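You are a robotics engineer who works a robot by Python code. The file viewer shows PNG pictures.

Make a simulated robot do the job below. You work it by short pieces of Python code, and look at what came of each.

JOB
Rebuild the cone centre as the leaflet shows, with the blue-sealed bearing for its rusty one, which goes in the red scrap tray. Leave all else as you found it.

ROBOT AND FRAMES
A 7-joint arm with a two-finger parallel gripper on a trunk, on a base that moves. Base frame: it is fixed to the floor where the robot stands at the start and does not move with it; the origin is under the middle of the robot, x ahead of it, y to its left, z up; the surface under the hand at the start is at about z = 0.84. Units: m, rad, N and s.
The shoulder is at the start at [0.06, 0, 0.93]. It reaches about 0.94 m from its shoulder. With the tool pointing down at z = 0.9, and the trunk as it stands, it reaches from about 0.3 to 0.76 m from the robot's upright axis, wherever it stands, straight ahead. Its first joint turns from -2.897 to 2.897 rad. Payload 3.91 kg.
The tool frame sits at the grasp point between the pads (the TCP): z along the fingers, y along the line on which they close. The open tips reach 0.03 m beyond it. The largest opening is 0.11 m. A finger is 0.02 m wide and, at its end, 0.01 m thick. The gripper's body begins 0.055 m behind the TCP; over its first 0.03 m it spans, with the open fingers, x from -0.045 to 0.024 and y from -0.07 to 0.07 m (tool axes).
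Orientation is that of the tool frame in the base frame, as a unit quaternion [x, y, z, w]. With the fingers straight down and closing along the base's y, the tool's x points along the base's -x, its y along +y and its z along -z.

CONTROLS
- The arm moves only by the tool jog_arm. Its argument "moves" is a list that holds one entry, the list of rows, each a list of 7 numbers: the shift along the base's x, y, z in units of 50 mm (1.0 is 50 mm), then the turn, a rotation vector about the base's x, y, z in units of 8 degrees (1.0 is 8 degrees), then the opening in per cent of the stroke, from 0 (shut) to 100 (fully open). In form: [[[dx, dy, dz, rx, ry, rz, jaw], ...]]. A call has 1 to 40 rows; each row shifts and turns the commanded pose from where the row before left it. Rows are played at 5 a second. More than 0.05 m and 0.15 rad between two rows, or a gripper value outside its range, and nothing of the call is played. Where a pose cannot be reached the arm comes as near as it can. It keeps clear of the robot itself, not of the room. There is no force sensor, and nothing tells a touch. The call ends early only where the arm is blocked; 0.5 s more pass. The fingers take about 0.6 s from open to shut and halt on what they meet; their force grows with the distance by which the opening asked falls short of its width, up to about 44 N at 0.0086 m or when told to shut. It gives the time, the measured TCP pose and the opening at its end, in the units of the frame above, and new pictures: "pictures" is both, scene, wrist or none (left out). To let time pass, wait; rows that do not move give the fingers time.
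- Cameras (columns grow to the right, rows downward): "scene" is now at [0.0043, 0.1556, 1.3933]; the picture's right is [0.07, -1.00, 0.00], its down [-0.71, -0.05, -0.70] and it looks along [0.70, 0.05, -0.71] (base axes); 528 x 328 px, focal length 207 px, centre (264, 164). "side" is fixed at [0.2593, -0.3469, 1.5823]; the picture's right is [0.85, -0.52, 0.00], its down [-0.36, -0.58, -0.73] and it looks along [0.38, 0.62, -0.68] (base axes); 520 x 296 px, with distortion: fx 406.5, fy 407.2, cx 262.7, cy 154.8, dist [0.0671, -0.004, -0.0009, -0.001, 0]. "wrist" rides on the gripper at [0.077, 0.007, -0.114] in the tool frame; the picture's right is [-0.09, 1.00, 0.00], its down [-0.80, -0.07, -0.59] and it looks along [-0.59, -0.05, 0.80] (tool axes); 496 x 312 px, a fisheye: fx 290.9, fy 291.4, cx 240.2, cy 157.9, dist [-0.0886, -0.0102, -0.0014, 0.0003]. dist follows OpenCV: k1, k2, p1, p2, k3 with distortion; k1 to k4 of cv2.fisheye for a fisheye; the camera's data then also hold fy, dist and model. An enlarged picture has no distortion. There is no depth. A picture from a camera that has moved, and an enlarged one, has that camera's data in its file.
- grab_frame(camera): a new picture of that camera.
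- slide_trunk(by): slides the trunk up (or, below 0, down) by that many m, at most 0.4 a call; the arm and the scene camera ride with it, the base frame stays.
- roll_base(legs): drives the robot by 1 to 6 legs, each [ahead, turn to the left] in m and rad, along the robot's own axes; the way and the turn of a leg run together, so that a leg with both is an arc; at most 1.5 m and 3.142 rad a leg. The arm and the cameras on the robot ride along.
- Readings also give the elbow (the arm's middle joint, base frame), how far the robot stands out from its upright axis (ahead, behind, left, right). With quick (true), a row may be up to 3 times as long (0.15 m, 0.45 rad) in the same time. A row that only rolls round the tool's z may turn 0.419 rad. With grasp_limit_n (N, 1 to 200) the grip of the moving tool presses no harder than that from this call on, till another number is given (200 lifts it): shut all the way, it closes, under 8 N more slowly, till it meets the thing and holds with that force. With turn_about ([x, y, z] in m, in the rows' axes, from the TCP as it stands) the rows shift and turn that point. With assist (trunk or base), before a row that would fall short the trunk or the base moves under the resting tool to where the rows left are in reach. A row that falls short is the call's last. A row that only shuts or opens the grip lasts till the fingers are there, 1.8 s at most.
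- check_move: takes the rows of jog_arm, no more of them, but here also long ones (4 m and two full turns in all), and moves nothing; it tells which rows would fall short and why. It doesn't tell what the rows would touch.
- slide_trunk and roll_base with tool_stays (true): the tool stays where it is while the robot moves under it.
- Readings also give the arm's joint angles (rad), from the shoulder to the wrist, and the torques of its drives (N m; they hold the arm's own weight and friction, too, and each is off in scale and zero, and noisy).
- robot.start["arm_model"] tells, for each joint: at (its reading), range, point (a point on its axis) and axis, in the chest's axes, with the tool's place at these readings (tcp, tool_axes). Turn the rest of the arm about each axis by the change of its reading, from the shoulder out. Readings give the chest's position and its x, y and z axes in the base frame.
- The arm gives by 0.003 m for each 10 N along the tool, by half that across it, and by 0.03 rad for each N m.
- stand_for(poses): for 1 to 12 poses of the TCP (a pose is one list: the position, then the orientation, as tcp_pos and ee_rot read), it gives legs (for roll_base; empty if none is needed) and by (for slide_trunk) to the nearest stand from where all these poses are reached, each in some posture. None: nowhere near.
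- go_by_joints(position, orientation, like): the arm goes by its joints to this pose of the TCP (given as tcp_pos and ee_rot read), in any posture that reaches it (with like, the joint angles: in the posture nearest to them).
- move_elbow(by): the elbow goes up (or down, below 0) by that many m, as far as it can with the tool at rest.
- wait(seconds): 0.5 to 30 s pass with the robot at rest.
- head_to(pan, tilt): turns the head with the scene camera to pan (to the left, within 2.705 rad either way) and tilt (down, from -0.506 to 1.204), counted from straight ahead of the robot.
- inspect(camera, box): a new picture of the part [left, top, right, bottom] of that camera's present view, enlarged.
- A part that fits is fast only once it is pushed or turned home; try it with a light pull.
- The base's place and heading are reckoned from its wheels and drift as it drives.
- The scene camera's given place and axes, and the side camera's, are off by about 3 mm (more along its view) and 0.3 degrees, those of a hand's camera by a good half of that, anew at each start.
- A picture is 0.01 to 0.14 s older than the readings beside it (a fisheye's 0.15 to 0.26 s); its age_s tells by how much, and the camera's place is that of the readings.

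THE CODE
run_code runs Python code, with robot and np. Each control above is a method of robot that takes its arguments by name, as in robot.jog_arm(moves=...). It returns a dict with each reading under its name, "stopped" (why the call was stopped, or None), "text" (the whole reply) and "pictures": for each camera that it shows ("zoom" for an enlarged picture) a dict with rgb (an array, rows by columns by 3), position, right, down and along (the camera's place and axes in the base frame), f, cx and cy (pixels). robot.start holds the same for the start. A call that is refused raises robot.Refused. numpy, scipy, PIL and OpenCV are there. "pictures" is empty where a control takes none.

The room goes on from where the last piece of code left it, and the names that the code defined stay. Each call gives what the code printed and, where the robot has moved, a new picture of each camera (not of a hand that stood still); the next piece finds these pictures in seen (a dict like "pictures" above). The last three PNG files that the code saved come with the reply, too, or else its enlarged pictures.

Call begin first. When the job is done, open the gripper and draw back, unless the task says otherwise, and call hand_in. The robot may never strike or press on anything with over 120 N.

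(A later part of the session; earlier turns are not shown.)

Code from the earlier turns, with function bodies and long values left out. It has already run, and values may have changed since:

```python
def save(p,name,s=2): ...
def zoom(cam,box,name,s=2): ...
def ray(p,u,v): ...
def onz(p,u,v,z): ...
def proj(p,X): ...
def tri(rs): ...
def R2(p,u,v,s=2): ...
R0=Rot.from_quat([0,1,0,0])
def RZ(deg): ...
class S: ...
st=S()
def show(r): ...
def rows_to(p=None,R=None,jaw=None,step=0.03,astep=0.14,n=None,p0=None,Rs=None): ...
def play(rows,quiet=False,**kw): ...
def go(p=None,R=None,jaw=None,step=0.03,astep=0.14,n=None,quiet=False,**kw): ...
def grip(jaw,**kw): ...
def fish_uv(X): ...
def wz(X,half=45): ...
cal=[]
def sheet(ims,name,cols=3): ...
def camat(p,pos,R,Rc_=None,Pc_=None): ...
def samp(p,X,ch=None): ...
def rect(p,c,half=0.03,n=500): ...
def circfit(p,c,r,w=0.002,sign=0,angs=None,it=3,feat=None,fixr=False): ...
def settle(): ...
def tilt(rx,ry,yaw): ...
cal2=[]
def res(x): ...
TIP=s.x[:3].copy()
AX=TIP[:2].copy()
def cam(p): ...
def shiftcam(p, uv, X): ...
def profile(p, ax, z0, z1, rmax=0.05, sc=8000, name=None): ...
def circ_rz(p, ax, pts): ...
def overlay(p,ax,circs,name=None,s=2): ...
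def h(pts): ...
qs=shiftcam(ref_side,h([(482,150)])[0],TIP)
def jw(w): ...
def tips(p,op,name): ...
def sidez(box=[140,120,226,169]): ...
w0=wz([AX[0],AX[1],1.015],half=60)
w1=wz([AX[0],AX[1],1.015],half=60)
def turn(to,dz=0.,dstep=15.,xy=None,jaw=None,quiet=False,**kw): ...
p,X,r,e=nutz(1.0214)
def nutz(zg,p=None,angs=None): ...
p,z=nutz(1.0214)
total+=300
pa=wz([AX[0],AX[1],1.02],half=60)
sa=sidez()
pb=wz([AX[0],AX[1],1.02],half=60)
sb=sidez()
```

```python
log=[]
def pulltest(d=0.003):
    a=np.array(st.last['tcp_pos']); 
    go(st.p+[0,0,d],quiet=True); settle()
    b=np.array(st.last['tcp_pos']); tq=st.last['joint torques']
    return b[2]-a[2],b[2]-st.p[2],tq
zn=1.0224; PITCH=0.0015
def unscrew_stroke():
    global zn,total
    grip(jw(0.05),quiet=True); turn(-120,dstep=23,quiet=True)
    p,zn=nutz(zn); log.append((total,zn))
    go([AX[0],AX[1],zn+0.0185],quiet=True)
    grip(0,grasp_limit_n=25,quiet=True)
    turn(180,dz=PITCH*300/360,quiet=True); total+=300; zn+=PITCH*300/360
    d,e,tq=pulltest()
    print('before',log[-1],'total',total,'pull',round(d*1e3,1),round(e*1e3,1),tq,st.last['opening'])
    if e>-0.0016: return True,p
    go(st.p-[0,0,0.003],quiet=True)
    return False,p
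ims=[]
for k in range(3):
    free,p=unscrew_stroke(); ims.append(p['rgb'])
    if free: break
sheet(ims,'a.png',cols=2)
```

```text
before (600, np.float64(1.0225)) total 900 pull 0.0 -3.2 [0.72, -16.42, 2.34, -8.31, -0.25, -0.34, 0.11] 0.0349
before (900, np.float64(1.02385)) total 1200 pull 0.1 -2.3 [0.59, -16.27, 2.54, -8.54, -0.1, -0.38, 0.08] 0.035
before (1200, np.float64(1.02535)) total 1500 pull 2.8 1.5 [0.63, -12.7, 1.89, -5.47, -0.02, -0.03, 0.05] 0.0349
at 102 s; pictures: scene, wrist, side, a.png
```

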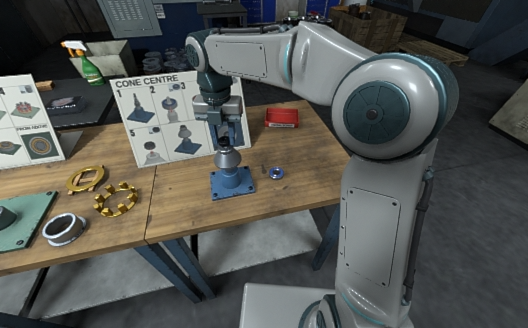

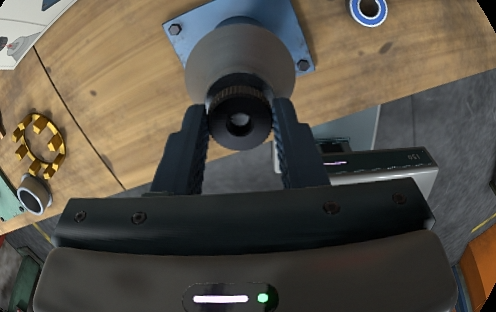

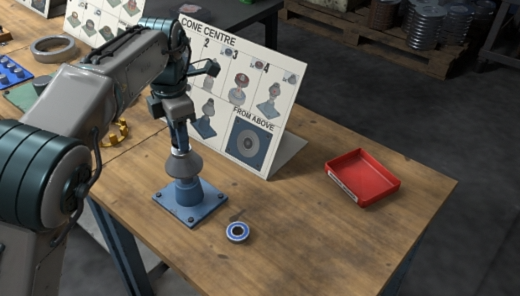

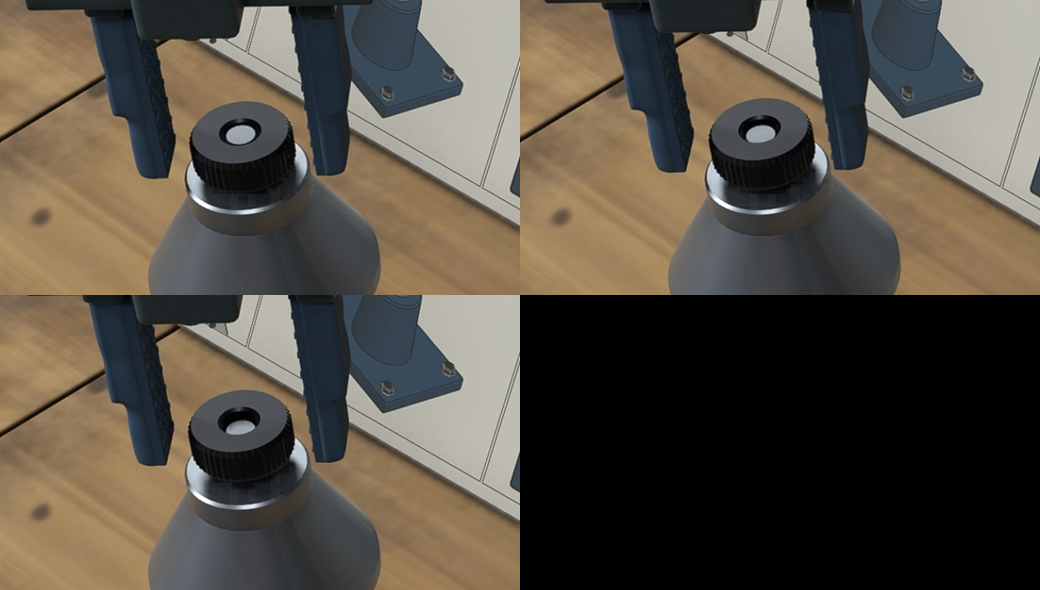

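```python
print(st.p)
NUT_FREE_TCPZ=st.p[2]-0.003
for k in range(3):
    go(st.p+[0,0,0.005],step=0.002)
go([AX[0],AX[1],1.085],step=0.008)
turn(0,dstep=20); settle()
save(sidez(),'a.png')
save(wz([AX[0],AX[1],1.045],half=60),'b.png')
save(zoom('scene',[183,120,271,175],'c.png'),'c.png')
```

```text
[0.449  0.2972 1.0481]
t 102.5 tcp [0.4491 0.2955 1.0552] err_mm [ 0.1 -1.7  2.1] rot_err_deg [ 0.   -0.   -0.11] open 0.0349 stop None
   q [-0.061, 0.344, 0.787, 1.484, -0.243, 1.412, -2.285] tq [0.23, -12.18, 1.73, -5.62, -0.06, 0.03, 0.07]
t 103.3 tcp [0.448  0.2949 1.0595] err_mm [-1.  -2.3  1.4] rot_err_deg [ 0.   -0.   -0.11] open 0.0349 stop None
   q [-0.059, 0.34, 0.789, 1.475, -0.239, 1.426, -2.286] tq [0.51, -12.29, 1.98, -5.63, 0.03, 0.04, 0.04]
t 104.1 tcp [0.4486 0.2967 1.0654] err_mm [-0.4 -0.5  2.3] rot_err_deg [ 0.   -0.   -0.11] open 0.0349 stop None
   q [-0.061, 0.34, 0.789, 1.459, -0.239, 1.44, -2.286] tq [0.27, -12.31, 1.95, -5.66, -0.03, 0.06, 0.05]
t 105.2 tcp [0.4486 0.2962 1.0868] err_mm [-0.4 -1.   1.8] rot_err_deg [ 0.   -0.   -0.11] open 0.0349 stop None
   q [-0.068, 0.337, 0.791, 1.398, -0.237, 1.501, -2.293] tq [0.6, -12.35, 1.74, -5.3, -0.06, 0.03, 0.09]
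t 107.5 tcp [0.448  0.2958 1.087 ] err_mm [-1.  -1.4  2. ] rot_err_deg [-0.11  0.11  0.  ] open 0.0349 stop None
   q [-0.431, 0.276, 0.288, 1.395, -0.079, 1.487, 0.717] tq [0.4, -14.21, 0.61, -5.61, -0.05, -0.03, 0.04]
at 108 s; pictures: scene, wrist, side, a.png, b.png, c.png
```

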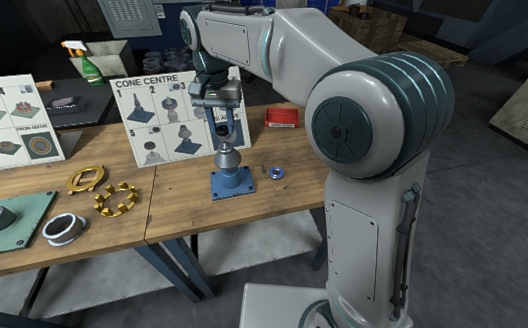

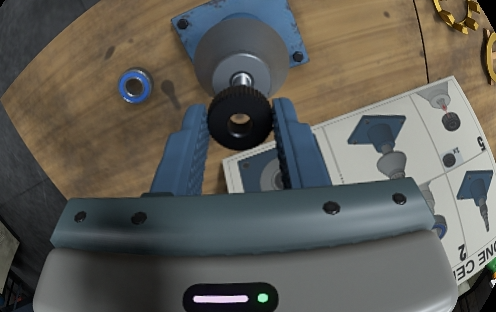

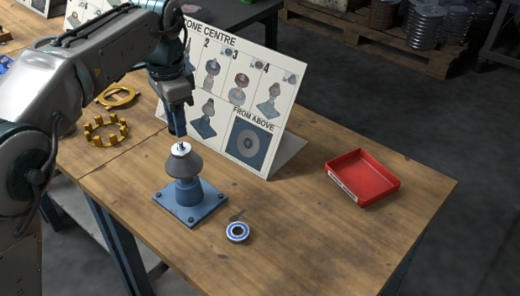

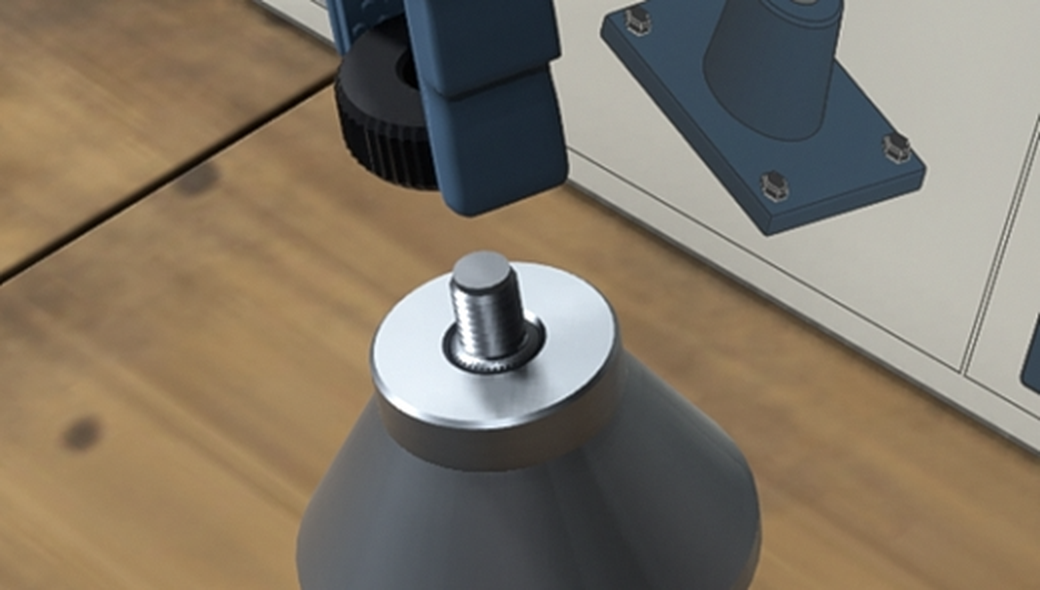

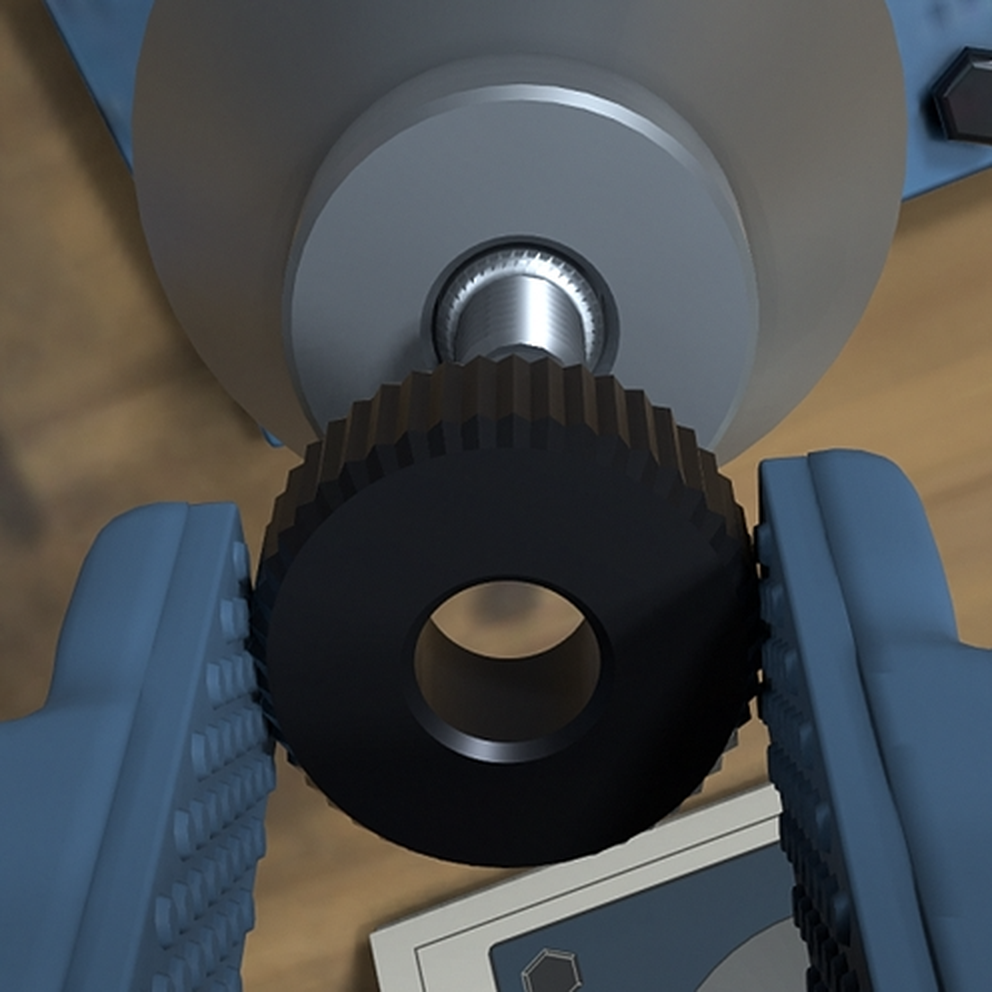

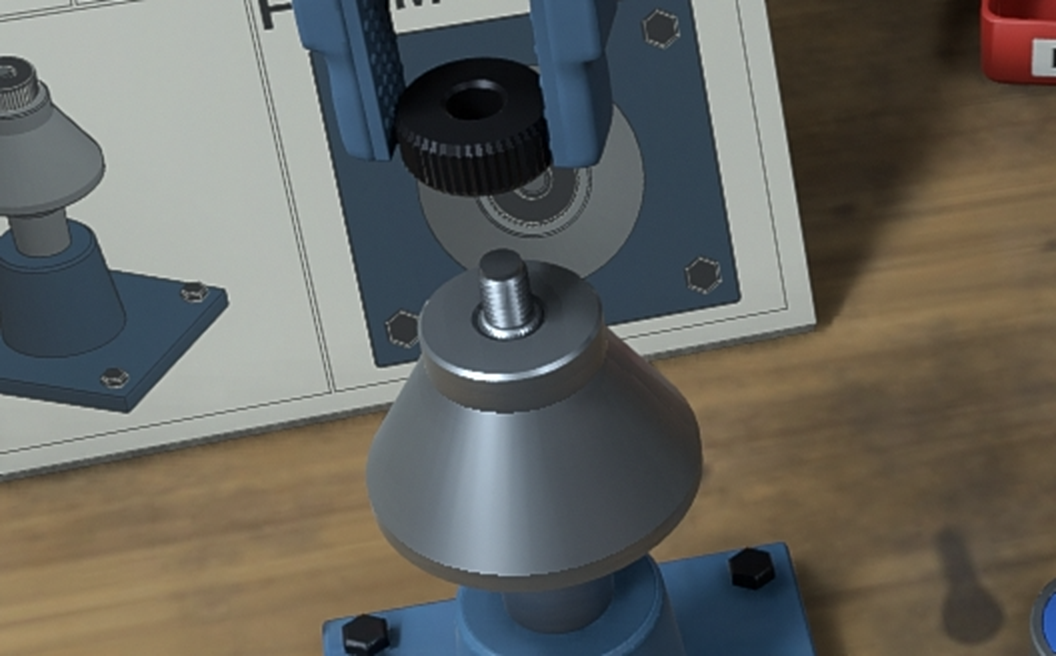

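```python
print(st.last['text'])
r=go([0.50,0.12,1.085]); settle(); print(st.last['text'])
w=wz([0.4964,0.144,0.855],half=42); save(w,'a.png')
q=cam(w)
c,r_,e=circfit(q,[0.4974,0.146,0.855],0.021,w=0.004,sign=-1,feat=lambda I:(I[...,2]-I[...,0])/100)
print(c,r_,e)
zoom('side',[180,130,460,296],'b.png')
```

```text
clock: 108.1
tcp_pos: [0.4481, 0.2954, 1.088]
ee_rot: [-0.001, 1.0, -0.002, -0.001]
opening: 0.0349
joint angles: [-0.431, 0.274, 0.288, 1.395, -0.079, 1.487, 0.714]
joint torques: [0.56, -13.45, 0.74, -5.78, -0.02, 0.03, 0.03]
elbow: [0.1796, 0.067, 1.285]
trunk travel left (down, up): [-0.375, 0.235]
robot x, y, heading: [-0.0041, 0.0012, -0.002]
stands out: [0.503, 0.25, 0.352, 0.258]
chest position: [0.0003, 0.0003, 0.9299]
chest axes: [[1.0, 0.0, -0.0001], [0.0, 1.0, -0.0002], [0.0001, 0.0002, 1.0]]
head pan, tilt: [0.068, 0.794]
t 109.9 tcp [0.4999 0.1182 1.0889] err_mm [-0.1 -1.8  3.9] rot_err_deg [-0.11  0.11  0.11] open 0.0349 stop None
   q [-0.14, 0.176, 0.145, 1.515, -0.026, 1.454, 0.284] tq [0.72, -12.49, -0.02, -5.64, -0.06, -0.04, 0.09]
clock: 110.5
tcp_pos: [0.4999, 0.1182, 1.0889]
ee_rot: [-0.001, 1.0, -0.002, -0.001]
opening: 0.0349
joint angles: [-0.141, 0.176, 0.145, 1.517, -0.028, 1.454, 0.286]
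joint torques: [0.66, -11.87, 0.33, -5.82, 0.03, 0.02, 0.09]
elbow: [0.1641, 0.0204, 1.297]
trunk travel left (down, up): [-0.375, 0.235]
robot x, y, heading: [-0.0041, 0.0012, -0.002]
stands out: [0.548, 0.25, 0.258, 0.258]
chest position: [0.0003, 0.0002, 0.9299]
chest axes: [[1.0, 0.0, -0.0001], [0.0, 1.0, -0.0001], [0.0001, 0.0001, 1.0]]
head pan, tilt: [0.068, 0.794]
[0.4972 0.1473 0.855 ] 0.021724294344682822 2.6088935651891534e-05
at 110 s; pictures: scene, wrist, side, a.png, b.png
```

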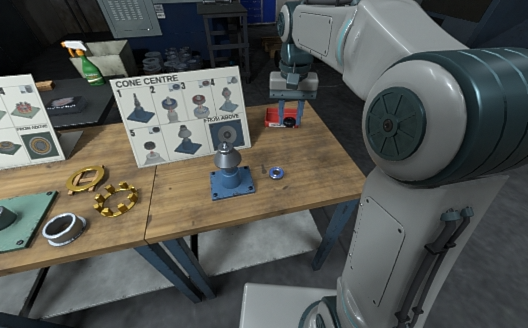

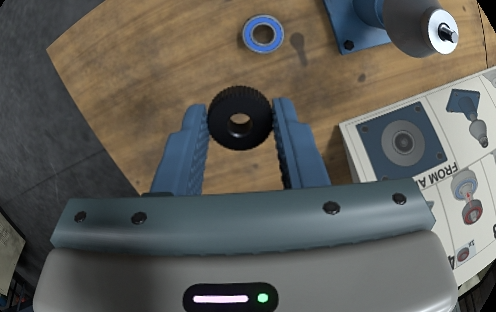

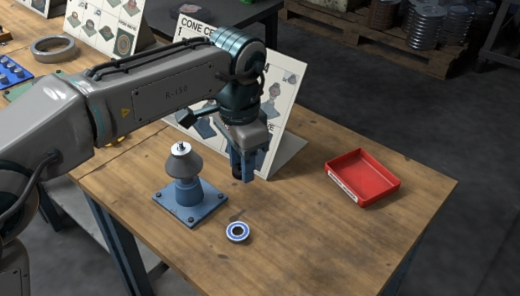

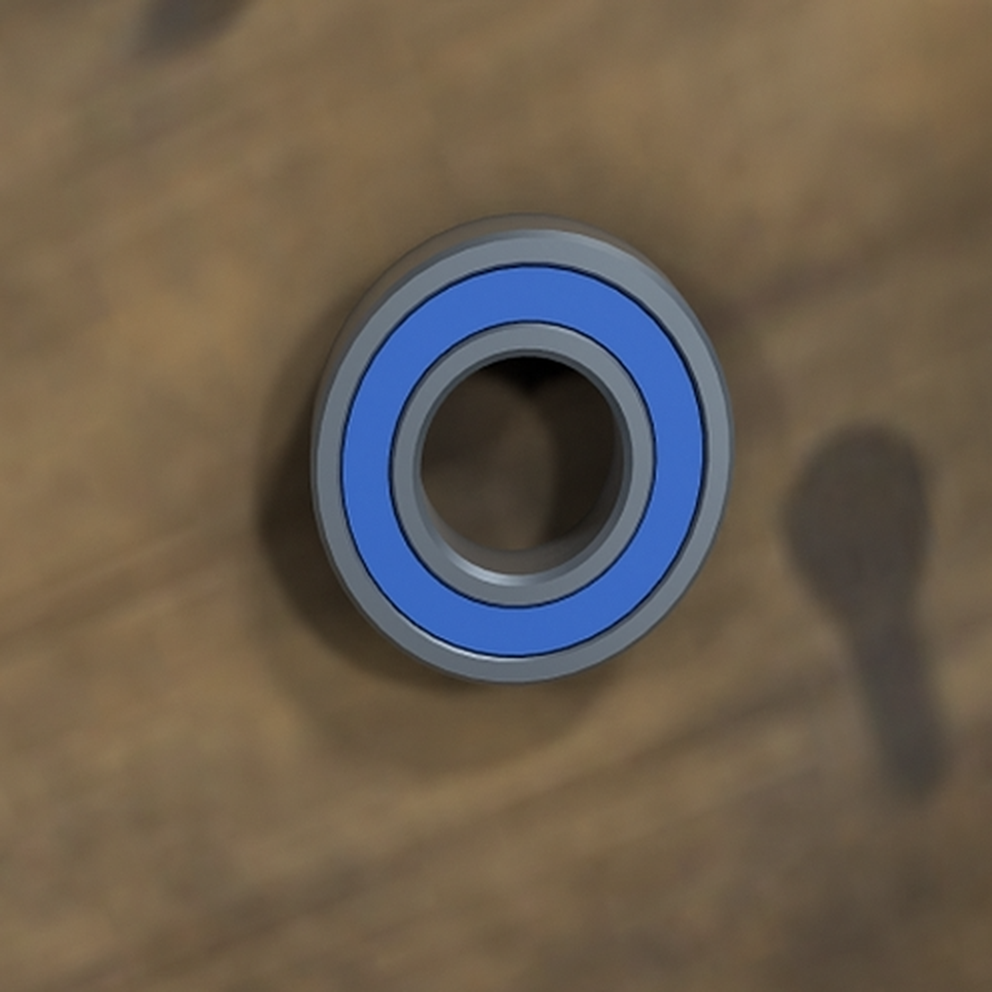

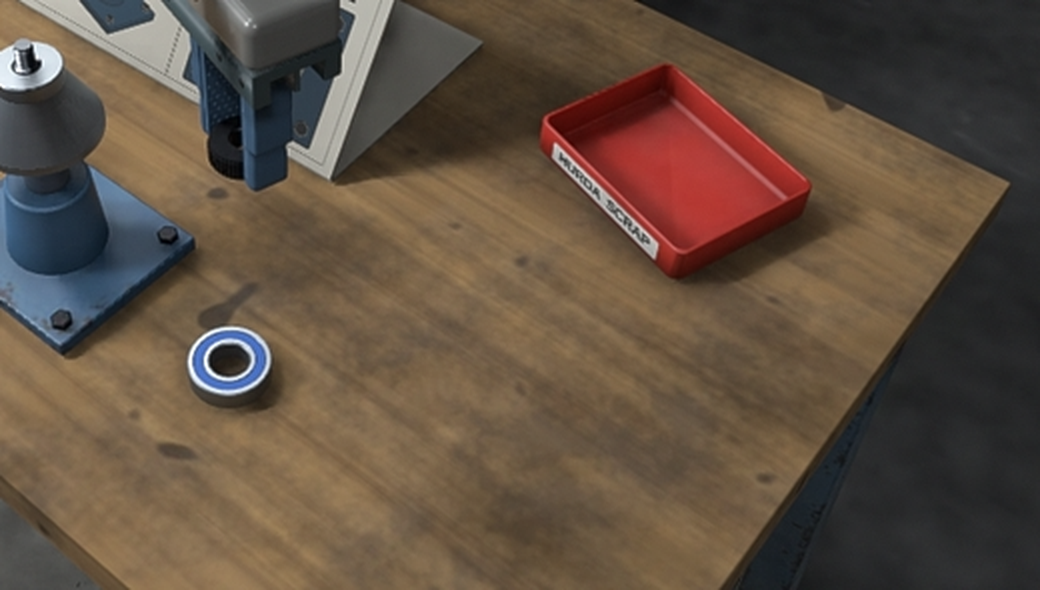

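```python
BIAS=np.mean([p['tcp']-p['cmd_p'] for p in cal+cal2],0); print('bias',BIAS)
def resync(n=6,apply=True):
    es=[]
    for k in range(n):
        go(st.p+np.array([0,0,0.002 if k%2==0 else -0.002]),quiet=True); es.append(np.array(st.last['tcp_pos'])-st.p-BIAS)
    e=np.mean(es,0); print('resync',np.round(e*1e3,2),'+-',np.round(np.std(es,0)*1e3/np.sqrt(n),2))
    if apply: st.p=st.p+np.where(np.abs(e)>0.0006,e,0)
resync(8)
blue=lambda I:(I[...,2]-I[...,0])/100
rs=[];bv=[]
for P in [(0.50,0.08,0.95),(0.50,0.147,0.95),(0.44,0.12,0.95),(0.52,0.13,0.99)]:
    go(P,quiet=True); settle()
    w=wz([0.497,0.147,0.855],half=50); q=cam(w); bv.append(w)
    c,r_,e=circfit(q,[0.4972,0.1473,0.855],0.0218,w=0.003,sign=-1,feat=blue); print(c,r_,e)
    rs.append(ray(q,*proj(q,c)))
print(tri(rs))
sheet([w['rgb'] for w in bv],'a.png',cols=2)
def toolcam(p): return camat(p,np.zeros(3),R0)   # camera as if the TCP were at the origin, yaw 0
w=wz(st.p+[0,0,-0.02],half=60); q=toolcam(w)
print(circfit(q,[0,0,-0.0185],0.0163,w=0.001,sign=1,angs=np.arange(-60,60,3)))
overlay(q,[0,0],[(0.0164,-0.0185),(0.0074,-0.0185),(0.018,-0.032)],'b.png')
```

```text
bias [-0.0008 -0.0011 -0.0003]
resync [ 0.52 -0.09  3.28] +- [0.23 0.25 0.26]
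[0.4989 0.1468 0.855 ] 0.022006732156049248 2.0527097152851087e-05
[0.4974 0.1474 0.855 ] 0.02191067400159893 1.692028121408687e-05
[0.4971 0.148  0.855 ] 0.022616532601058708 0.00034510907153557403
[0.4974 0.1482 0.855 ] 0.02199075035759673 1.9068912933876622e-05
(array([0.4985, 0.1478, 0.853 ]), [0.0012249459727878705, 0.0006267905944994702, 0.00046330576683346805, 0.0008114194277007523])
(array([-0.003 ,  0.0013, -0.0185]), np.float64(0.018337730749278056), 6.442452769614936e-05)
at 122 s; pictures: scene, wrist, side, a.png, b.png
```

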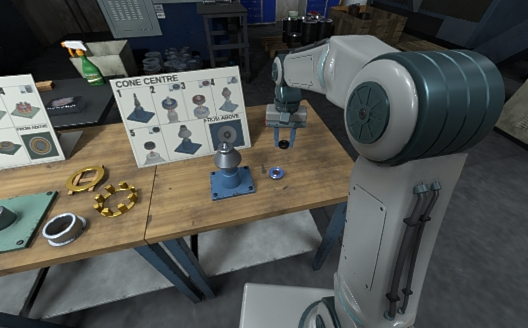

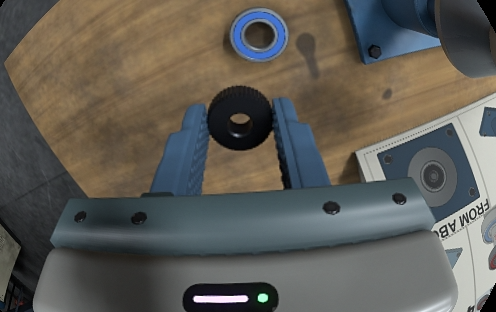

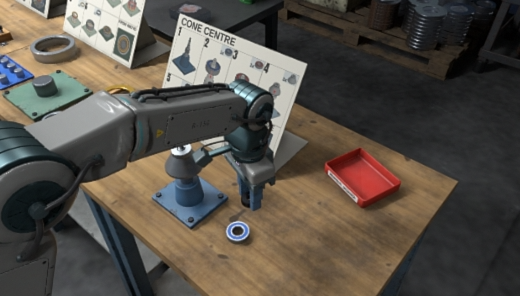

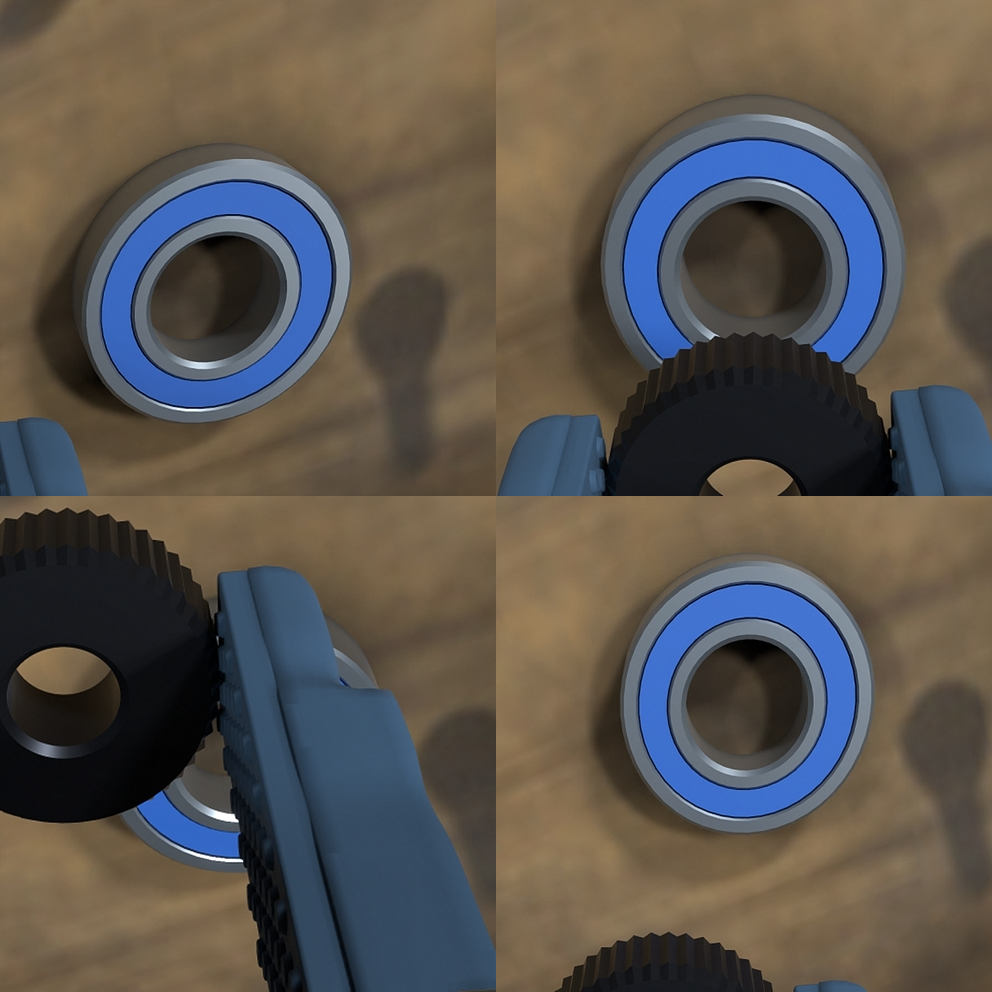

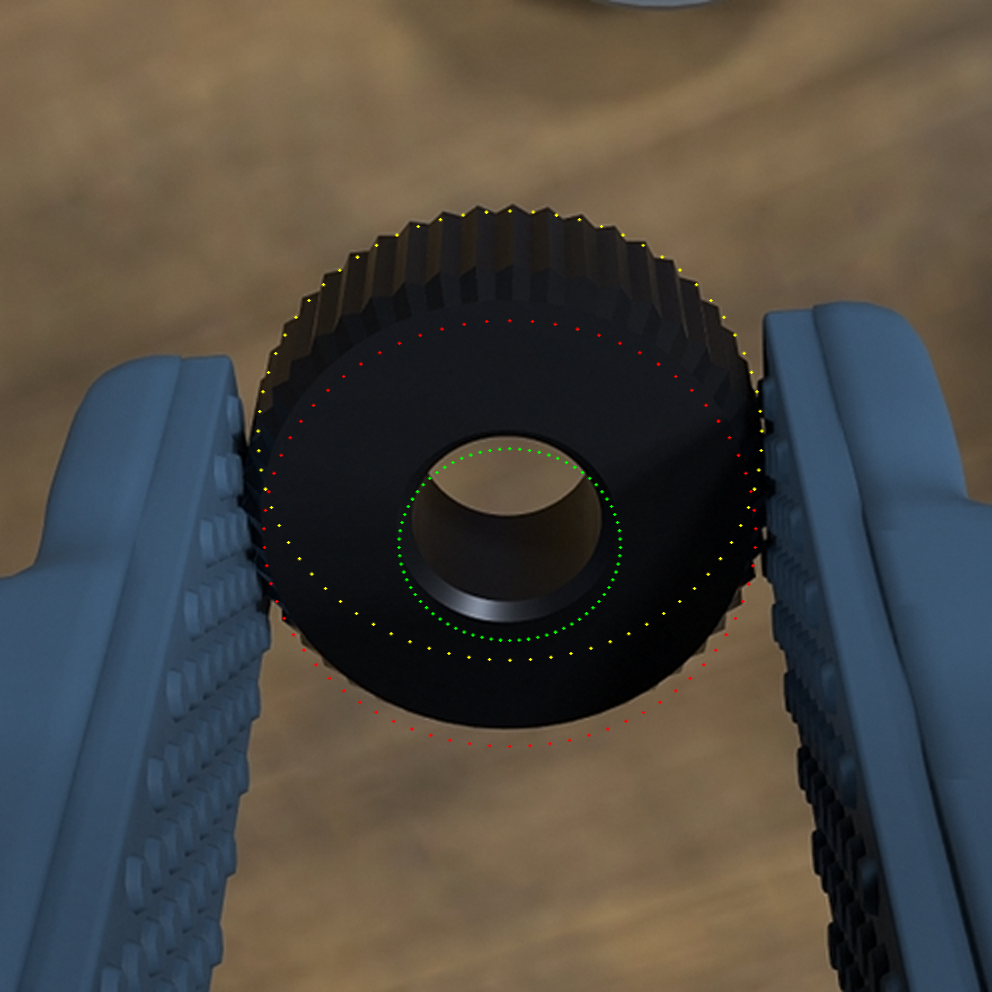

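```python
def creep(z1,dz=0.001,thr=1.3,verbose=True):
    # go down in small steps; stop when shoulder+elbow torques tell of a support from below
    base=None; hist=[]
    while st.p[2]>z1+1e-6:
        go(st.p-[0,0,min(dz,st.p[2]-z1)],quiet=True)
        tq=st.last['joint torques']; v=0.5*tq[1]+tq[3]
        hist.append(v)
        b=np.mean(hist[:-1][:3]) if len(hist)>1 else v
        if verbose: print(round(st.p[2],4),'meas',round(st.last['tcp_pos'][2]-BIAS[2],4),'dv',round(v-b,2),tq)
        if v-b>thr: return True
    return False
NUTP=np.array([0.47,0.04])
go([*NUTP,0.95],quiet=True); go([*NUTP,0.881],step=0.015)
print(creep(0.871))
zoom('side',[225,230,311,279],'a.png')
```

```text
t 124.5 tcp [0.4689 0.0387 0.8809] err_mm [-1.1 -1.3 -0.1] rot_err_deg [-0.  0.  0.] open 0.0349 stop None
   q [-0.031, 0.234, 0.07, 2.068, -0.021, 0.84, 0.112] tq [0.54, -12.27, 0.33, -4.69, -0.01, 0.04, 0.1]
0.88 meas 0.8786 dv 0.0 [0.69, -11.86, 0.22, -4.72, 0.0, -0.02, 0.06]
0.879 meas 0.8786 dv 0.43 [0.53, -11.4, 0.23, -4.52, 0.0, -0.01, 0.07]
0.878 meas 0.8761 dv -0.01 [0.64, -11.83, 0.05, -4.53, -0.04, -0.02, 0.08]
0.877 meas 0.876 dv 0.19 [0.35, -11.57, 0.21, -4.46, 0.0, -0.04, 0.09]
0.876 meas 0.876 dv -0.32 [0.81, -12.08, 0.08, -4.72, 0.01, 0.01, 0.06]
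0.875 meas 0.8744 dv -0.08 [0.89, -11.66, -0.07, -4.69, 0.07, -0.05, 0.01]
0.874 meas 0.8731 dv 0.1 [0.47, -11.9, 0.22, -4.39, -0.1, -0.04, 0.06]
0.873 meas 0.8729 dv 1.5 [0.22, -9.94, -0.05, -3.97, -0.04, -0.08, 0.09]
True
at 128 s; pictures: scene, wrist, side, a.png
```

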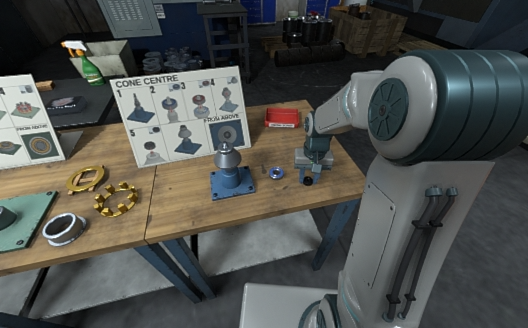

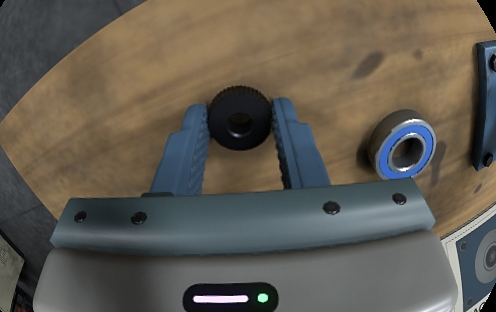

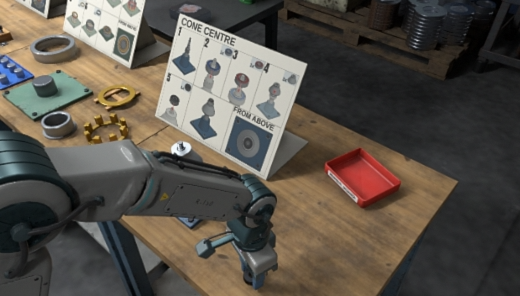

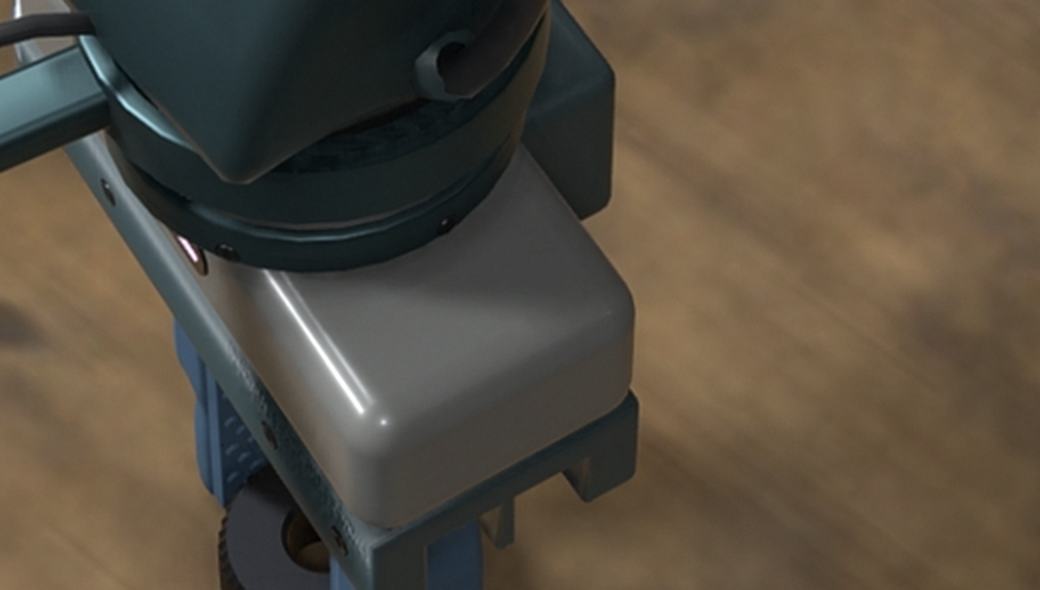

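```python
go(st.p+[0,0,0.0005],quiet=True)
grip(jw(0.06))
go([*NUTP,0.92],step=0.012,quiet=True)
go([*NUTP,1.075],quiet=True)
go([*AX,1.075],quiet=True)
resync(6)
go([*AX,1.075],quiet=True); settle()
def tipfit(w=None,show=False):
    w=wz(TIP,half=42) if w is None else w; q=cam(w)
    best=None
    for dx in (-0.001,0,0.001):
        for dy in (-0.001,0,0.001):
            c,r,e=circfit(q,TIP+[dx,dy,0],0.00508,w=0.0008,sign=0,fixr=True)
            if best is None or e<best[2]: best=(c,r,e)
    return w,best[0],best[2]
w,c,e=tipfit(); print('tip seen at',c,(c-TIP)*1e3,e)
overlay(cam(w),c[:2],[(0.00508,1.021),(0.0209,1.0052)],'a.png')
go([*AX,1.0255],step=0.012); settle()
save(sidez(),'b.png')
```

```text
t 129.0 tcp [0.4693 0.0386 0.8725] err_mm [-0.7 -1.4 -1. ] rot_err_deg [-0.  0.  0.] open 0.0601 stop None
   q [-0.033, 0.248, 0.068, 2.073, -0.024, 0.822, 0.115] tq [0.8, -11.48, 0.07, -4.54, 0.07, -0.01, 0.03]
resync [ 0.08 -0.44 -1.25] +- [0.31 0.1  0.05]
tip seen at [0.4491 0.2973 1.021 ] [0.1    0.0988 0.    ] 9.071846110037972e-05
t 139.9 tcp [0.4472 0.2952 1.025 ] err_mm [-1.8 -2.  -0.5] rot_err_deg [-0.  0.  0.] open 0.0601 stop None
   q [-0.414, 0.288, 0.302, 1.557, -0.087, 1.311, 0.726] tq [0.25, -13.23, 0.65, -5.43, -0.07, -0.01, 0.08]
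at 140 s; pictures: scene, wrist, side, a.png, b.png
```

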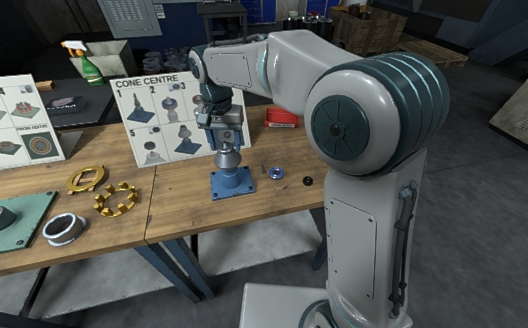

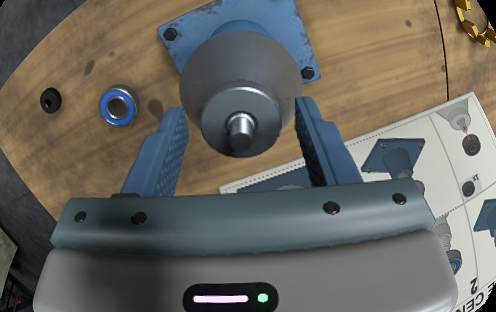

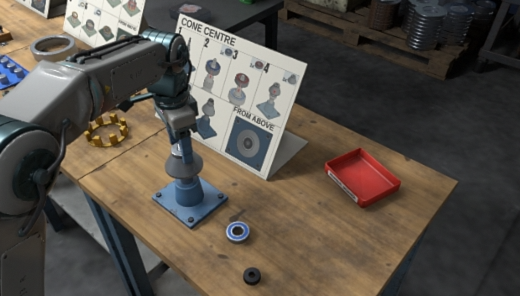

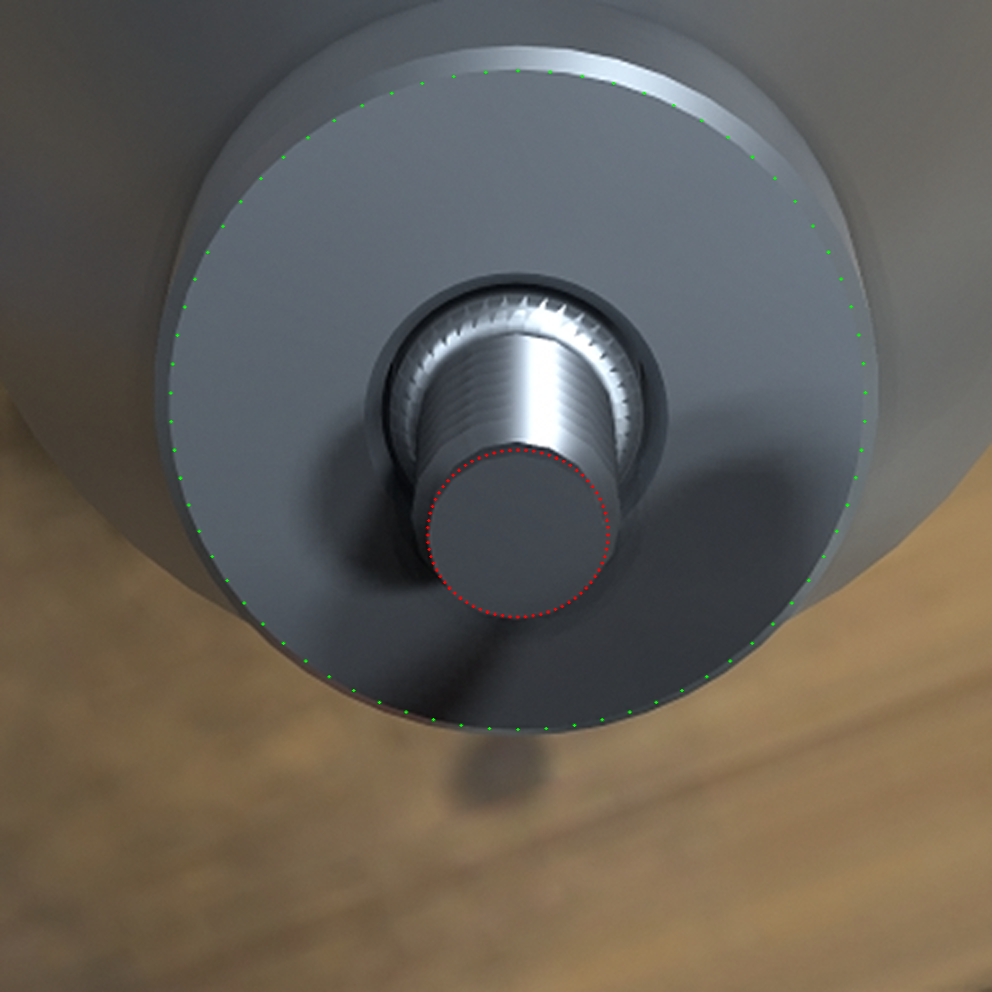

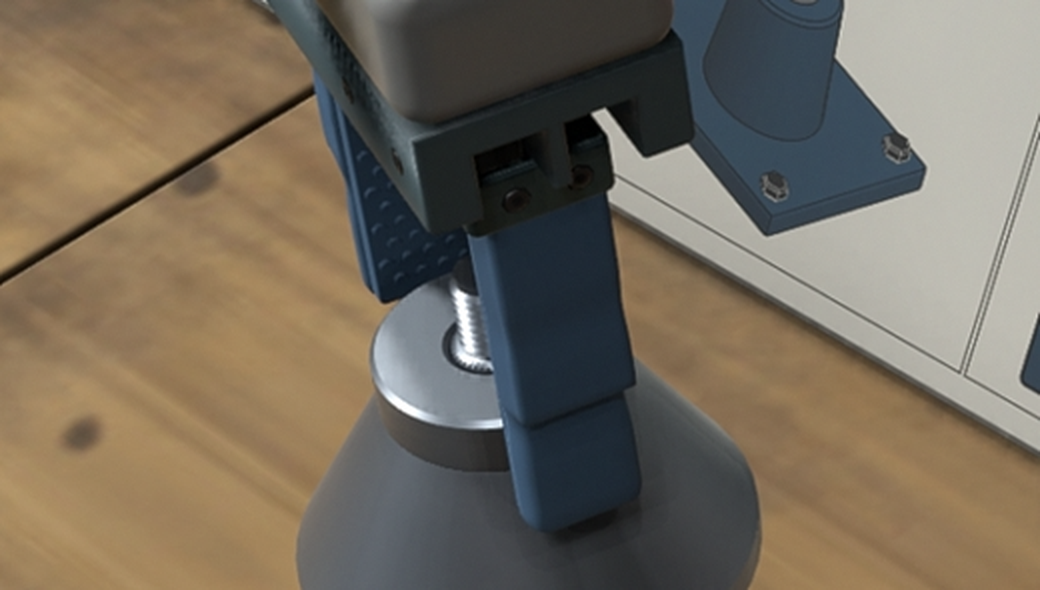

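```python
go([*AX,1.0250],quiet=True)
grip(0,grasp_limit_n=40); settle()
def wbox(box):
    p=dict(robot.inspect(camera='wrist',box=box)['pictures']['zoom']); p['cmd_p']=st.p.copy(); p['cmd_R']=st.R; p['tcp']=np.array(st.last['tcp_pos']); return p
HB=[180,55,300,175]
cone0=wbox(HB)
for k in range(4):
    go(st.p+[0,0,0.002])
settle()
cone1=wbox(HB)
sheet([cone0['rgb'],cone1['rgb']],'a.png',cols=2)
save(sidez([140,125,240,205]),'b.png')
```

```text
t 141.7 tcp [0.4469 0.2955 1.0252] err_mm [-2.1 -1.7  0.2] rot_err_deg [-0.23  0.    0.  ] open 0.0433 stop None
   q [-0.414, 0.288, 0.302, 1.555, -0.089, 1.314, 0.728] tq [0.64, -13.16, 0.65, -5.48, 0.05, -0.03, 0.05]
t 142.8 tcp [0.4469 0.2954 1.0252] err_mm [-2.1 -1.8 -1.8] rot_err_deg [-0.11  0.    0.11] open 0.0433 stop None
   q [-0.414, 0.286, 0.302, 1.557, -0.087, 1.314, 0.726] tq [1.63, -15.51, 0.49, -6.6, -0.18, 0.19, 0.03]
t 143.3 tcp [0.4474 0.2954 1.0254] err_mm [-1.6 -1.8 -3.6] rot_err_deg [-0.23  0.11  0.  ] open 0.0433 stop None
   q [-0.414, 0.288, 0.302, 1.553, -0.089, 1.318, 0.726] tq [0.75, -17.22, 0.81, -7.82, -0.05, -0.02, 0.08]
t 143.8 tcp [0.4486 0.2966 1.0285] err_mm [-0.4 -0.6 -2.5] rot_err_deg [-0.23  0.23  0.  ] open 0.0433 stop None
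   q [-0.415, 0.288, 0.302, 1.546, -0.089, 1.325, 0.726] tq [1.03, -17.85, 0.75, -7.81, -0.15, -0.2, 0.06]
t 144.3 tcp [0.4489 0.2954 1.0295] err_mm [-0.1 -1.8 -3.5] rot_err_deg [-0.23  0.11  0.  ] open 0.0433 stop None
   q [-0.414, 0.286, 0.302, 1.543, -0.087, 1.328, 0.724] tq [1.35, -17.41, 0.56, -7.89, -0.25, -0.1, 0.04]
at 145 s; pictures: scene, wrist, side, a.png, b.png
```

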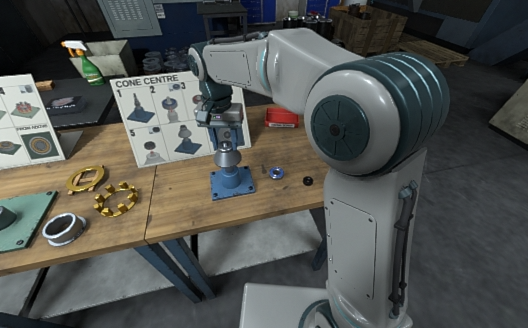

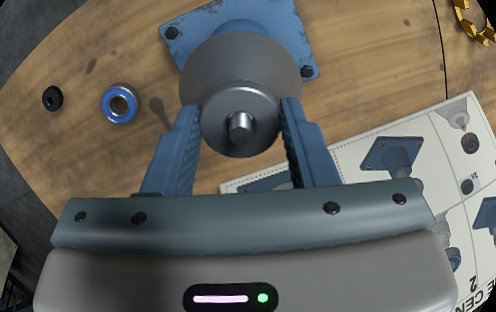

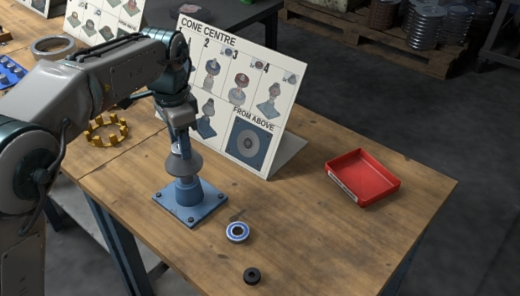

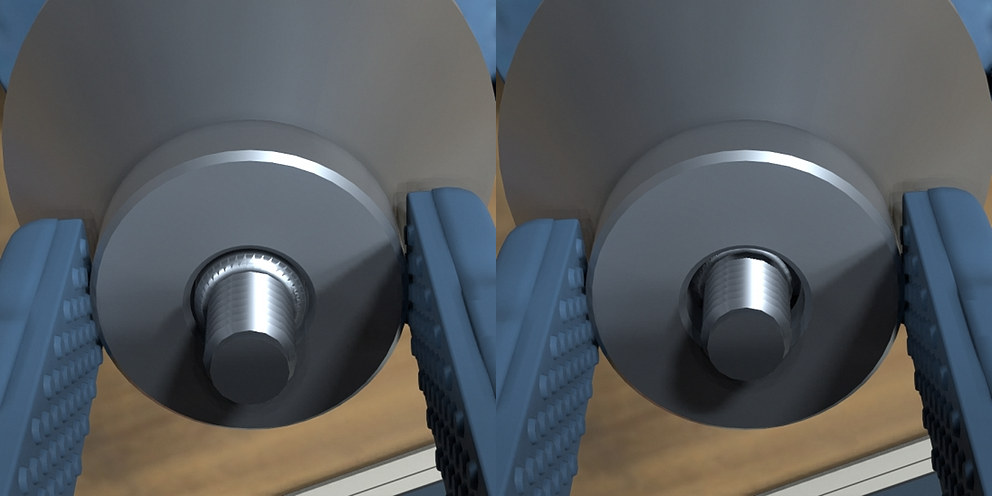

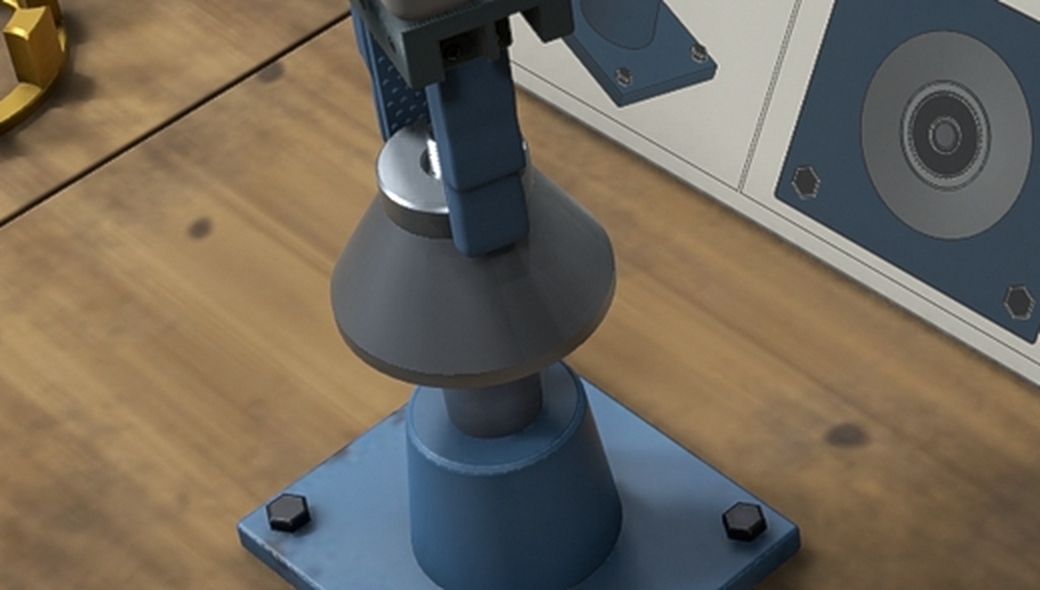

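```python
go([*AX,1.045],step=0.002)
a=sidez([140,110,240,205])
go([*AX,1.07],step=0.003)
b=sidez([140,110,240,205])
go([*AX,1.125],step=0.006); settle()
cone2=wbox(HB)
sheet([a['rgb'],b['rgb'],sidez([140,110,240,205])['rgb']],'a.png',cols=2)
save(cone2,'b.png',1)
zoom('scene',[183,115,283,195],'c.png');
```

```text
t 146.4 tcp [0.4489 0.296  1.0424] err_mm [-0.1 -1.2 -2.6] rot_err_deg [-0.11  0.23  0.  ] open 0.0433 stop None
   q [-0.414, 0.283, 0.302, 1.513, -0.084, 1.361, 0.723] tq [1.48, -17.43, 0.42, -7.73, -0.33, -0.16, 0.02]
t 148.7 tcp [0.4495 0.2952 1.0711] err_mm [ 0.5 -2.   1.1] rot_err_deg [-0.23  0.    0.  ] open 0.0433 stop None
   q [-0.417, 0.278, 0.304, 1.44, -0.084, 1.438, 0.719] tq [1.03, -16.47, 0.6, -7.65, -0.03, 0.08, -0.01]
t 151.1 tcp [0.4485 0.2963 1.1246] err_mm [-0.5 -0.9 -0.4] rot_err_deg [-0.23  0.11  0.  ] open 0.0433 stop None
   q [-0.428, 0.286, 0.304, 1.272, -0.087, 1.597, 0.717] tq [0.51, -17.17, 0.84, -7.43, 0.03, -0.03, 0.07]
at 152 s; pictures: scene, wrist, side, a.png, b.png, c.png
```

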